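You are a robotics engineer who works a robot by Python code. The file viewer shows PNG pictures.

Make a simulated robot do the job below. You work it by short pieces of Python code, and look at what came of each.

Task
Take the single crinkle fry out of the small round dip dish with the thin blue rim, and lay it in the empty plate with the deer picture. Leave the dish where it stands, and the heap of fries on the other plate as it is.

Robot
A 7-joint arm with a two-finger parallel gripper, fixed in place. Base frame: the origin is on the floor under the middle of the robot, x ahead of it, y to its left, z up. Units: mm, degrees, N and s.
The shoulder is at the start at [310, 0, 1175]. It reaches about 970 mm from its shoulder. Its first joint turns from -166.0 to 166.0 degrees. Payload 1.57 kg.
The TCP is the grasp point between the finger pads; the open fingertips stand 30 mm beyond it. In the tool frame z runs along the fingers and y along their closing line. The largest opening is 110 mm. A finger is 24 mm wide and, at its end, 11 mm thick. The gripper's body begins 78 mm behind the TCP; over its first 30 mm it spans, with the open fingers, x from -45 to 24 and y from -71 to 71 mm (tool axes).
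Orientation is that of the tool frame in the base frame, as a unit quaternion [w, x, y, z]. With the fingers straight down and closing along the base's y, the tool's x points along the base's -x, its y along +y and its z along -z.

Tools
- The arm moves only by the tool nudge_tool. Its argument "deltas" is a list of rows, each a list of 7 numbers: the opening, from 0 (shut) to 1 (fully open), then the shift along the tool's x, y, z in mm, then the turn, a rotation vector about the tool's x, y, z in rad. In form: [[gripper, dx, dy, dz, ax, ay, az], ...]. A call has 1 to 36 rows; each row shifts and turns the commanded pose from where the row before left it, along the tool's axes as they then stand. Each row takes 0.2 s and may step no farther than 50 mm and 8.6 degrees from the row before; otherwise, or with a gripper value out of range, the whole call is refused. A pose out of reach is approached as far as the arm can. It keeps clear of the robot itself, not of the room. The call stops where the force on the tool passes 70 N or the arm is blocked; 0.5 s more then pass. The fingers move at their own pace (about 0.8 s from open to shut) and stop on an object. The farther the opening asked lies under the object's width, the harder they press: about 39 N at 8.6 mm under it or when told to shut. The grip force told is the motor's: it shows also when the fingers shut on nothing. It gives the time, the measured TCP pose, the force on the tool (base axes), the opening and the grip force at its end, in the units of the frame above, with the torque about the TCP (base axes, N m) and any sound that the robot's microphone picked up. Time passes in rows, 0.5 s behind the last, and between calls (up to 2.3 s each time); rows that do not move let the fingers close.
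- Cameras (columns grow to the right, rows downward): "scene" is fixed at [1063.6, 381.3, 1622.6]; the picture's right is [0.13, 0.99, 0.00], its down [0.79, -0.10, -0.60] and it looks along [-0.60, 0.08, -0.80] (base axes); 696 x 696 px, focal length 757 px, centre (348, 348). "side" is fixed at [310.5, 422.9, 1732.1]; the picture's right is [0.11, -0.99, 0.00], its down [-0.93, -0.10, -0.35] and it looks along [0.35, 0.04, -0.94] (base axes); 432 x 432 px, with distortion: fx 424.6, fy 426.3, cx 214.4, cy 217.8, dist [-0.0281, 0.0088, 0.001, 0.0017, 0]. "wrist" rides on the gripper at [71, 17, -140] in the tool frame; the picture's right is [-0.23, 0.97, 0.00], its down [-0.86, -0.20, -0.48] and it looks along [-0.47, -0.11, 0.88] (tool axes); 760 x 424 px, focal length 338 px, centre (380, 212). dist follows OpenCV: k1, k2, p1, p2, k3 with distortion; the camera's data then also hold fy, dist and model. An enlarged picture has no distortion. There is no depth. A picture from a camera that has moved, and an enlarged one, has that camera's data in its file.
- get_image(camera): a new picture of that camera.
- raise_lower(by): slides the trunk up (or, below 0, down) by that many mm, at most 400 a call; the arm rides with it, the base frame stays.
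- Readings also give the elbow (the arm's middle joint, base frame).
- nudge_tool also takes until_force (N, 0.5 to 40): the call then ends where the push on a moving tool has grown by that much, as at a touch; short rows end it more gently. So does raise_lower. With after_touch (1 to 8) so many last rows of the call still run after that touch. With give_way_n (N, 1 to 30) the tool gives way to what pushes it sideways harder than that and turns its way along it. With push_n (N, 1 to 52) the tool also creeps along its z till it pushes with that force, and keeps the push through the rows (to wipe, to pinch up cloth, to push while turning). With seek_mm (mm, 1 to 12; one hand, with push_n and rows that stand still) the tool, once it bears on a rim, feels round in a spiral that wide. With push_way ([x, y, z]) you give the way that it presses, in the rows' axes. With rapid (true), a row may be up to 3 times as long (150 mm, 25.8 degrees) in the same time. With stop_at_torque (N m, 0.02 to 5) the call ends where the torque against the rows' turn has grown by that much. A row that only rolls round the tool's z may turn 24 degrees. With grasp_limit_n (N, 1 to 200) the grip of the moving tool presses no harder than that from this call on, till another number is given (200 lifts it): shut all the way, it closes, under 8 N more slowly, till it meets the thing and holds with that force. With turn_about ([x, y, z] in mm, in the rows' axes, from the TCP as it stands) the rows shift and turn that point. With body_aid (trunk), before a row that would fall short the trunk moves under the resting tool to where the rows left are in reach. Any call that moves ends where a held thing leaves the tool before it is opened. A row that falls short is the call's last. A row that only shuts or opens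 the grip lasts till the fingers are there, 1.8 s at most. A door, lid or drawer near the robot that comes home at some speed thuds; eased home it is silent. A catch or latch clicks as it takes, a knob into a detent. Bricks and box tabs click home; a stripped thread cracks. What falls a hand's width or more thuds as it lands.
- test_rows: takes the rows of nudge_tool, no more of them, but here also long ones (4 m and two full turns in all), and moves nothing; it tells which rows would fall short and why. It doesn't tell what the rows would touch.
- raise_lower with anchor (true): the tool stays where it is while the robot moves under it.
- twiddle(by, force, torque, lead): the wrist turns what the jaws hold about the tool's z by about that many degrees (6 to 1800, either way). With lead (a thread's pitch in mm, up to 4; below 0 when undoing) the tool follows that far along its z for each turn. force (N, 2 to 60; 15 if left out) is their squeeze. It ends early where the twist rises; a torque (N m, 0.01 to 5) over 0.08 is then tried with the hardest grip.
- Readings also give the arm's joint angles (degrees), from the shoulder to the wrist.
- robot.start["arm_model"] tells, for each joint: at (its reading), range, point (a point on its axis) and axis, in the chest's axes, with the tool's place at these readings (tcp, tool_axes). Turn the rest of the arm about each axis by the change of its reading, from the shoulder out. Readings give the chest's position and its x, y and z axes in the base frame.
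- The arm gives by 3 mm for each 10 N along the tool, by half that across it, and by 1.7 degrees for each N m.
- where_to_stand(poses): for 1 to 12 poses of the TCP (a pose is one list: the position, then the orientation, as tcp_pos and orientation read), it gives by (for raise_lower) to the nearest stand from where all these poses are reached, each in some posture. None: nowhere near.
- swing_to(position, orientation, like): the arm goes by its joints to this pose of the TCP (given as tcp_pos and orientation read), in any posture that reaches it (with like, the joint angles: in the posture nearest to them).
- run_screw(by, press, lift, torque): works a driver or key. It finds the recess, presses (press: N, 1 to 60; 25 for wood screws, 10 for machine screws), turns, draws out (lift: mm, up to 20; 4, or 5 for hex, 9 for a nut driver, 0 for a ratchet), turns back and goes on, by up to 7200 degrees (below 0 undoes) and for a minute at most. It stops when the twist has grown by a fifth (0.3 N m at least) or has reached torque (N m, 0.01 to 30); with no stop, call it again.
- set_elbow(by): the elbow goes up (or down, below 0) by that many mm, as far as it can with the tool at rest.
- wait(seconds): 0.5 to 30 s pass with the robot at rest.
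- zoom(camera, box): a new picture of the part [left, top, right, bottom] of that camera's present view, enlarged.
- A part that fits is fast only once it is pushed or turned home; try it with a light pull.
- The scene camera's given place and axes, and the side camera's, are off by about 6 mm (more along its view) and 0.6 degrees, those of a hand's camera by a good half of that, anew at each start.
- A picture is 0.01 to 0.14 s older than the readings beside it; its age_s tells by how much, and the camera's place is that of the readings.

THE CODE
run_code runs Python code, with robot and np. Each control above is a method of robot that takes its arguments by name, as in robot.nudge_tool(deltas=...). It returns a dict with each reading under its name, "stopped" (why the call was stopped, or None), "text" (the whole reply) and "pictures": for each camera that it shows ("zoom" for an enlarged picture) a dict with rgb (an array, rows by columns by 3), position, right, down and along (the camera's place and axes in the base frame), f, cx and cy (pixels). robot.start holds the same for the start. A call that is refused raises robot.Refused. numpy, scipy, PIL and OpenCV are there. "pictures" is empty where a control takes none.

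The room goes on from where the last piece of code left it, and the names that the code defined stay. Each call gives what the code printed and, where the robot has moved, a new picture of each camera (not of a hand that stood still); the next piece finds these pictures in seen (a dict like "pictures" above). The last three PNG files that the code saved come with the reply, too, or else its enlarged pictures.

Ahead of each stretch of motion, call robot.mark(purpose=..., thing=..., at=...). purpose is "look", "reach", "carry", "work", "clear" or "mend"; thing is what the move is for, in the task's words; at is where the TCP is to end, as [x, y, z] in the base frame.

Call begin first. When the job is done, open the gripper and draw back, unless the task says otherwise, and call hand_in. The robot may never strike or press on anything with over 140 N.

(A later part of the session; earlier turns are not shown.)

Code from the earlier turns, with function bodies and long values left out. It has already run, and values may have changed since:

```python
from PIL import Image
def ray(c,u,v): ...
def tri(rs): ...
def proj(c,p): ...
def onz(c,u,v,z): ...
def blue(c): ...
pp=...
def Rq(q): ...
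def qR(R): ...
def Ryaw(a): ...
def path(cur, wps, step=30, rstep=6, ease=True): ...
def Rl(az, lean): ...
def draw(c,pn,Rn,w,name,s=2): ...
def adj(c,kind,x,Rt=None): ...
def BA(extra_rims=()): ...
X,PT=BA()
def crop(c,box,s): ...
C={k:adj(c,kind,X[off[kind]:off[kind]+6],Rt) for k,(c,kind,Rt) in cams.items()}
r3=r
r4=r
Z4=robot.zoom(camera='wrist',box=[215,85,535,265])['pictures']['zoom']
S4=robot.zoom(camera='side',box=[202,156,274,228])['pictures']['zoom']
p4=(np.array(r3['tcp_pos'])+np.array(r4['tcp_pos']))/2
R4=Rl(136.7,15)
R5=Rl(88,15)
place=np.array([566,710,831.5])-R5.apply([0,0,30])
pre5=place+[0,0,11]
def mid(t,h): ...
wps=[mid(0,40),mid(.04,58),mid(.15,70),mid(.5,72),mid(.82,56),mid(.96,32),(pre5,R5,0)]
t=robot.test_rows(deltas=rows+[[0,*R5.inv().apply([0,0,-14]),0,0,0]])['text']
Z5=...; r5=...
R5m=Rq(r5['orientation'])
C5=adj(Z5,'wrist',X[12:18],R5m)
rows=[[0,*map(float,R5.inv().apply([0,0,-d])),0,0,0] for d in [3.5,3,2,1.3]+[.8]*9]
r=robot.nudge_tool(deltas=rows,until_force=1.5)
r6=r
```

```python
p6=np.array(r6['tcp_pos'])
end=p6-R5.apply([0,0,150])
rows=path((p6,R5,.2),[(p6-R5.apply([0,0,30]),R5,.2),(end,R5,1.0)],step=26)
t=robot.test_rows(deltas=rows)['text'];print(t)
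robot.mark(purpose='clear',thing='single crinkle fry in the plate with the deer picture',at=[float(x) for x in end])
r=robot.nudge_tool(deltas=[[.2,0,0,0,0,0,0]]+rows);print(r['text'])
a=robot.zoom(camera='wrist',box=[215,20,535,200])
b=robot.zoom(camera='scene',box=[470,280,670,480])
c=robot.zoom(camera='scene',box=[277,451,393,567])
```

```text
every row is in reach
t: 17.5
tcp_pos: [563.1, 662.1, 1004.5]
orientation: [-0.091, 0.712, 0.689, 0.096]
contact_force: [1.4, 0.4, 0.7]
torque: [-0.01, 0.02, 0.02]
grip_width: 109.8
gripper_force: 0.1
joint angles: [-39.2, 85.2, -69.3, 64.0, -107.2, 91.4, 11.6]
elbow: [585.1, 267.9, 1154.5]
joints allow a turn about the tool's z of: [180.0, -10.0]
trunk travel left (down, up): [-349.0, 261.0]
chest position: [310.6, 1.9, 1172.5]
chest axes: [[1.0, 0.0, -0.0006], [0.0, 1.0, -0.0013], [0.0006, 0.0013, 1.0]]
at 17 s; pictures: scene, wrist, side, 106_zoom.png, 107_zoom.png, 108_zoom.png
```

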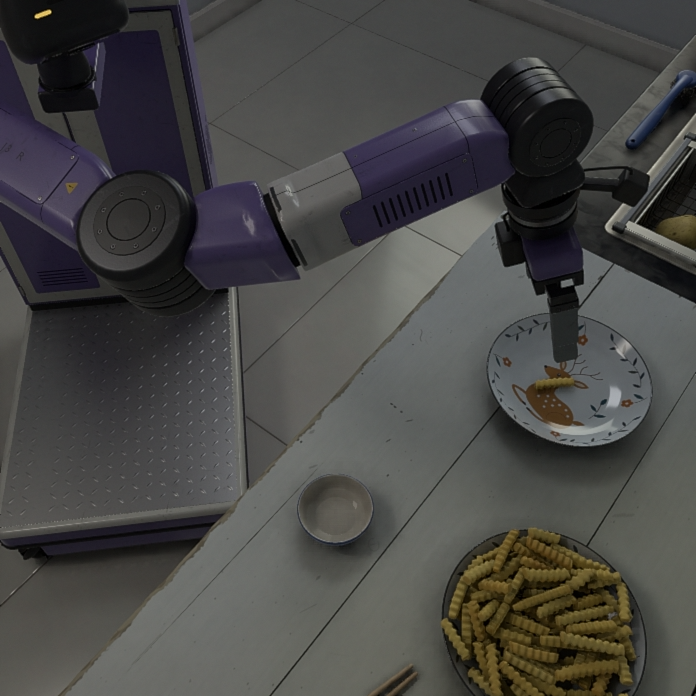

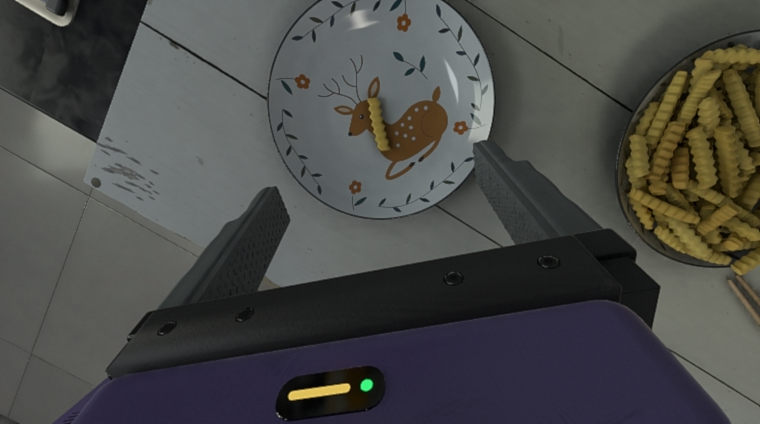

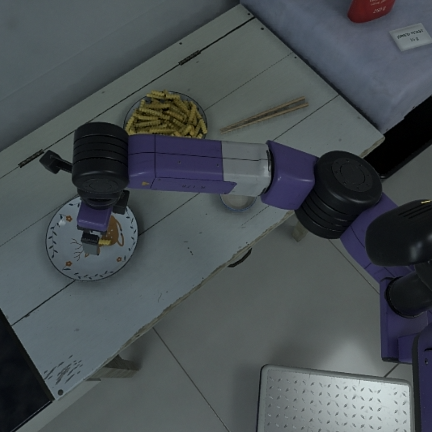

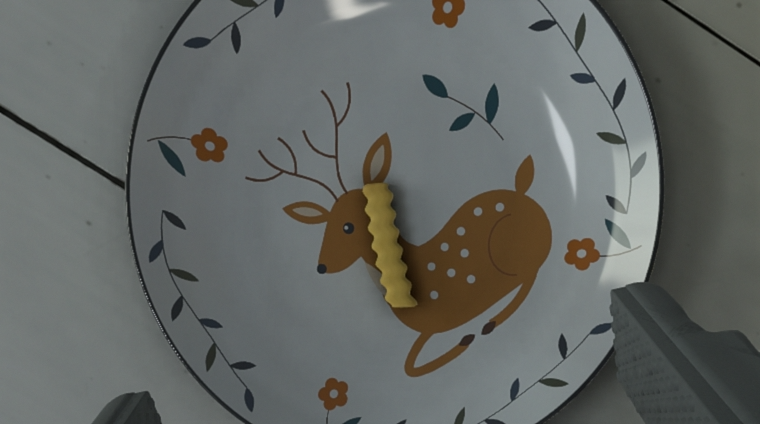

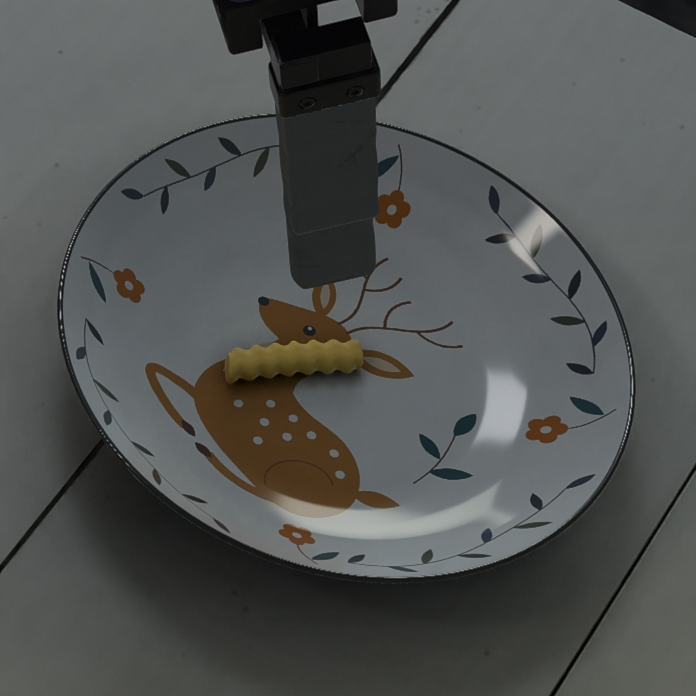

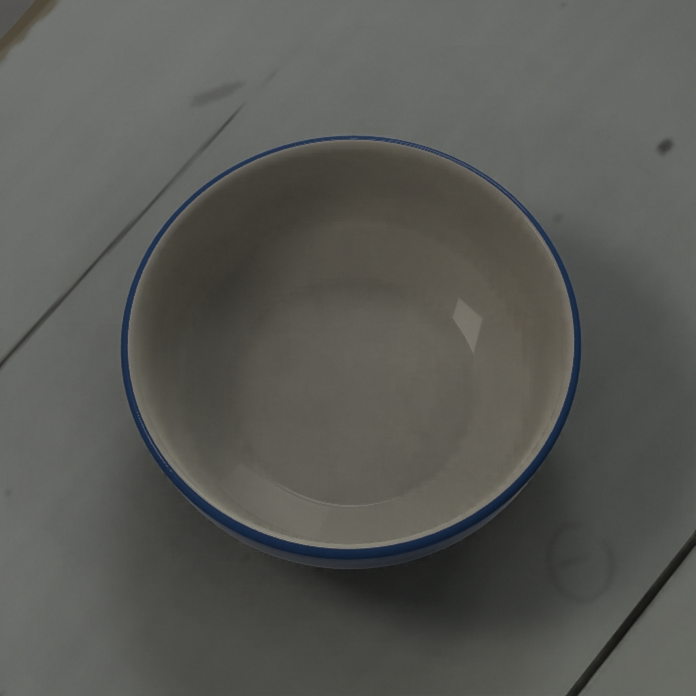

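Request:
hand_in()

```text
Handed in.
```

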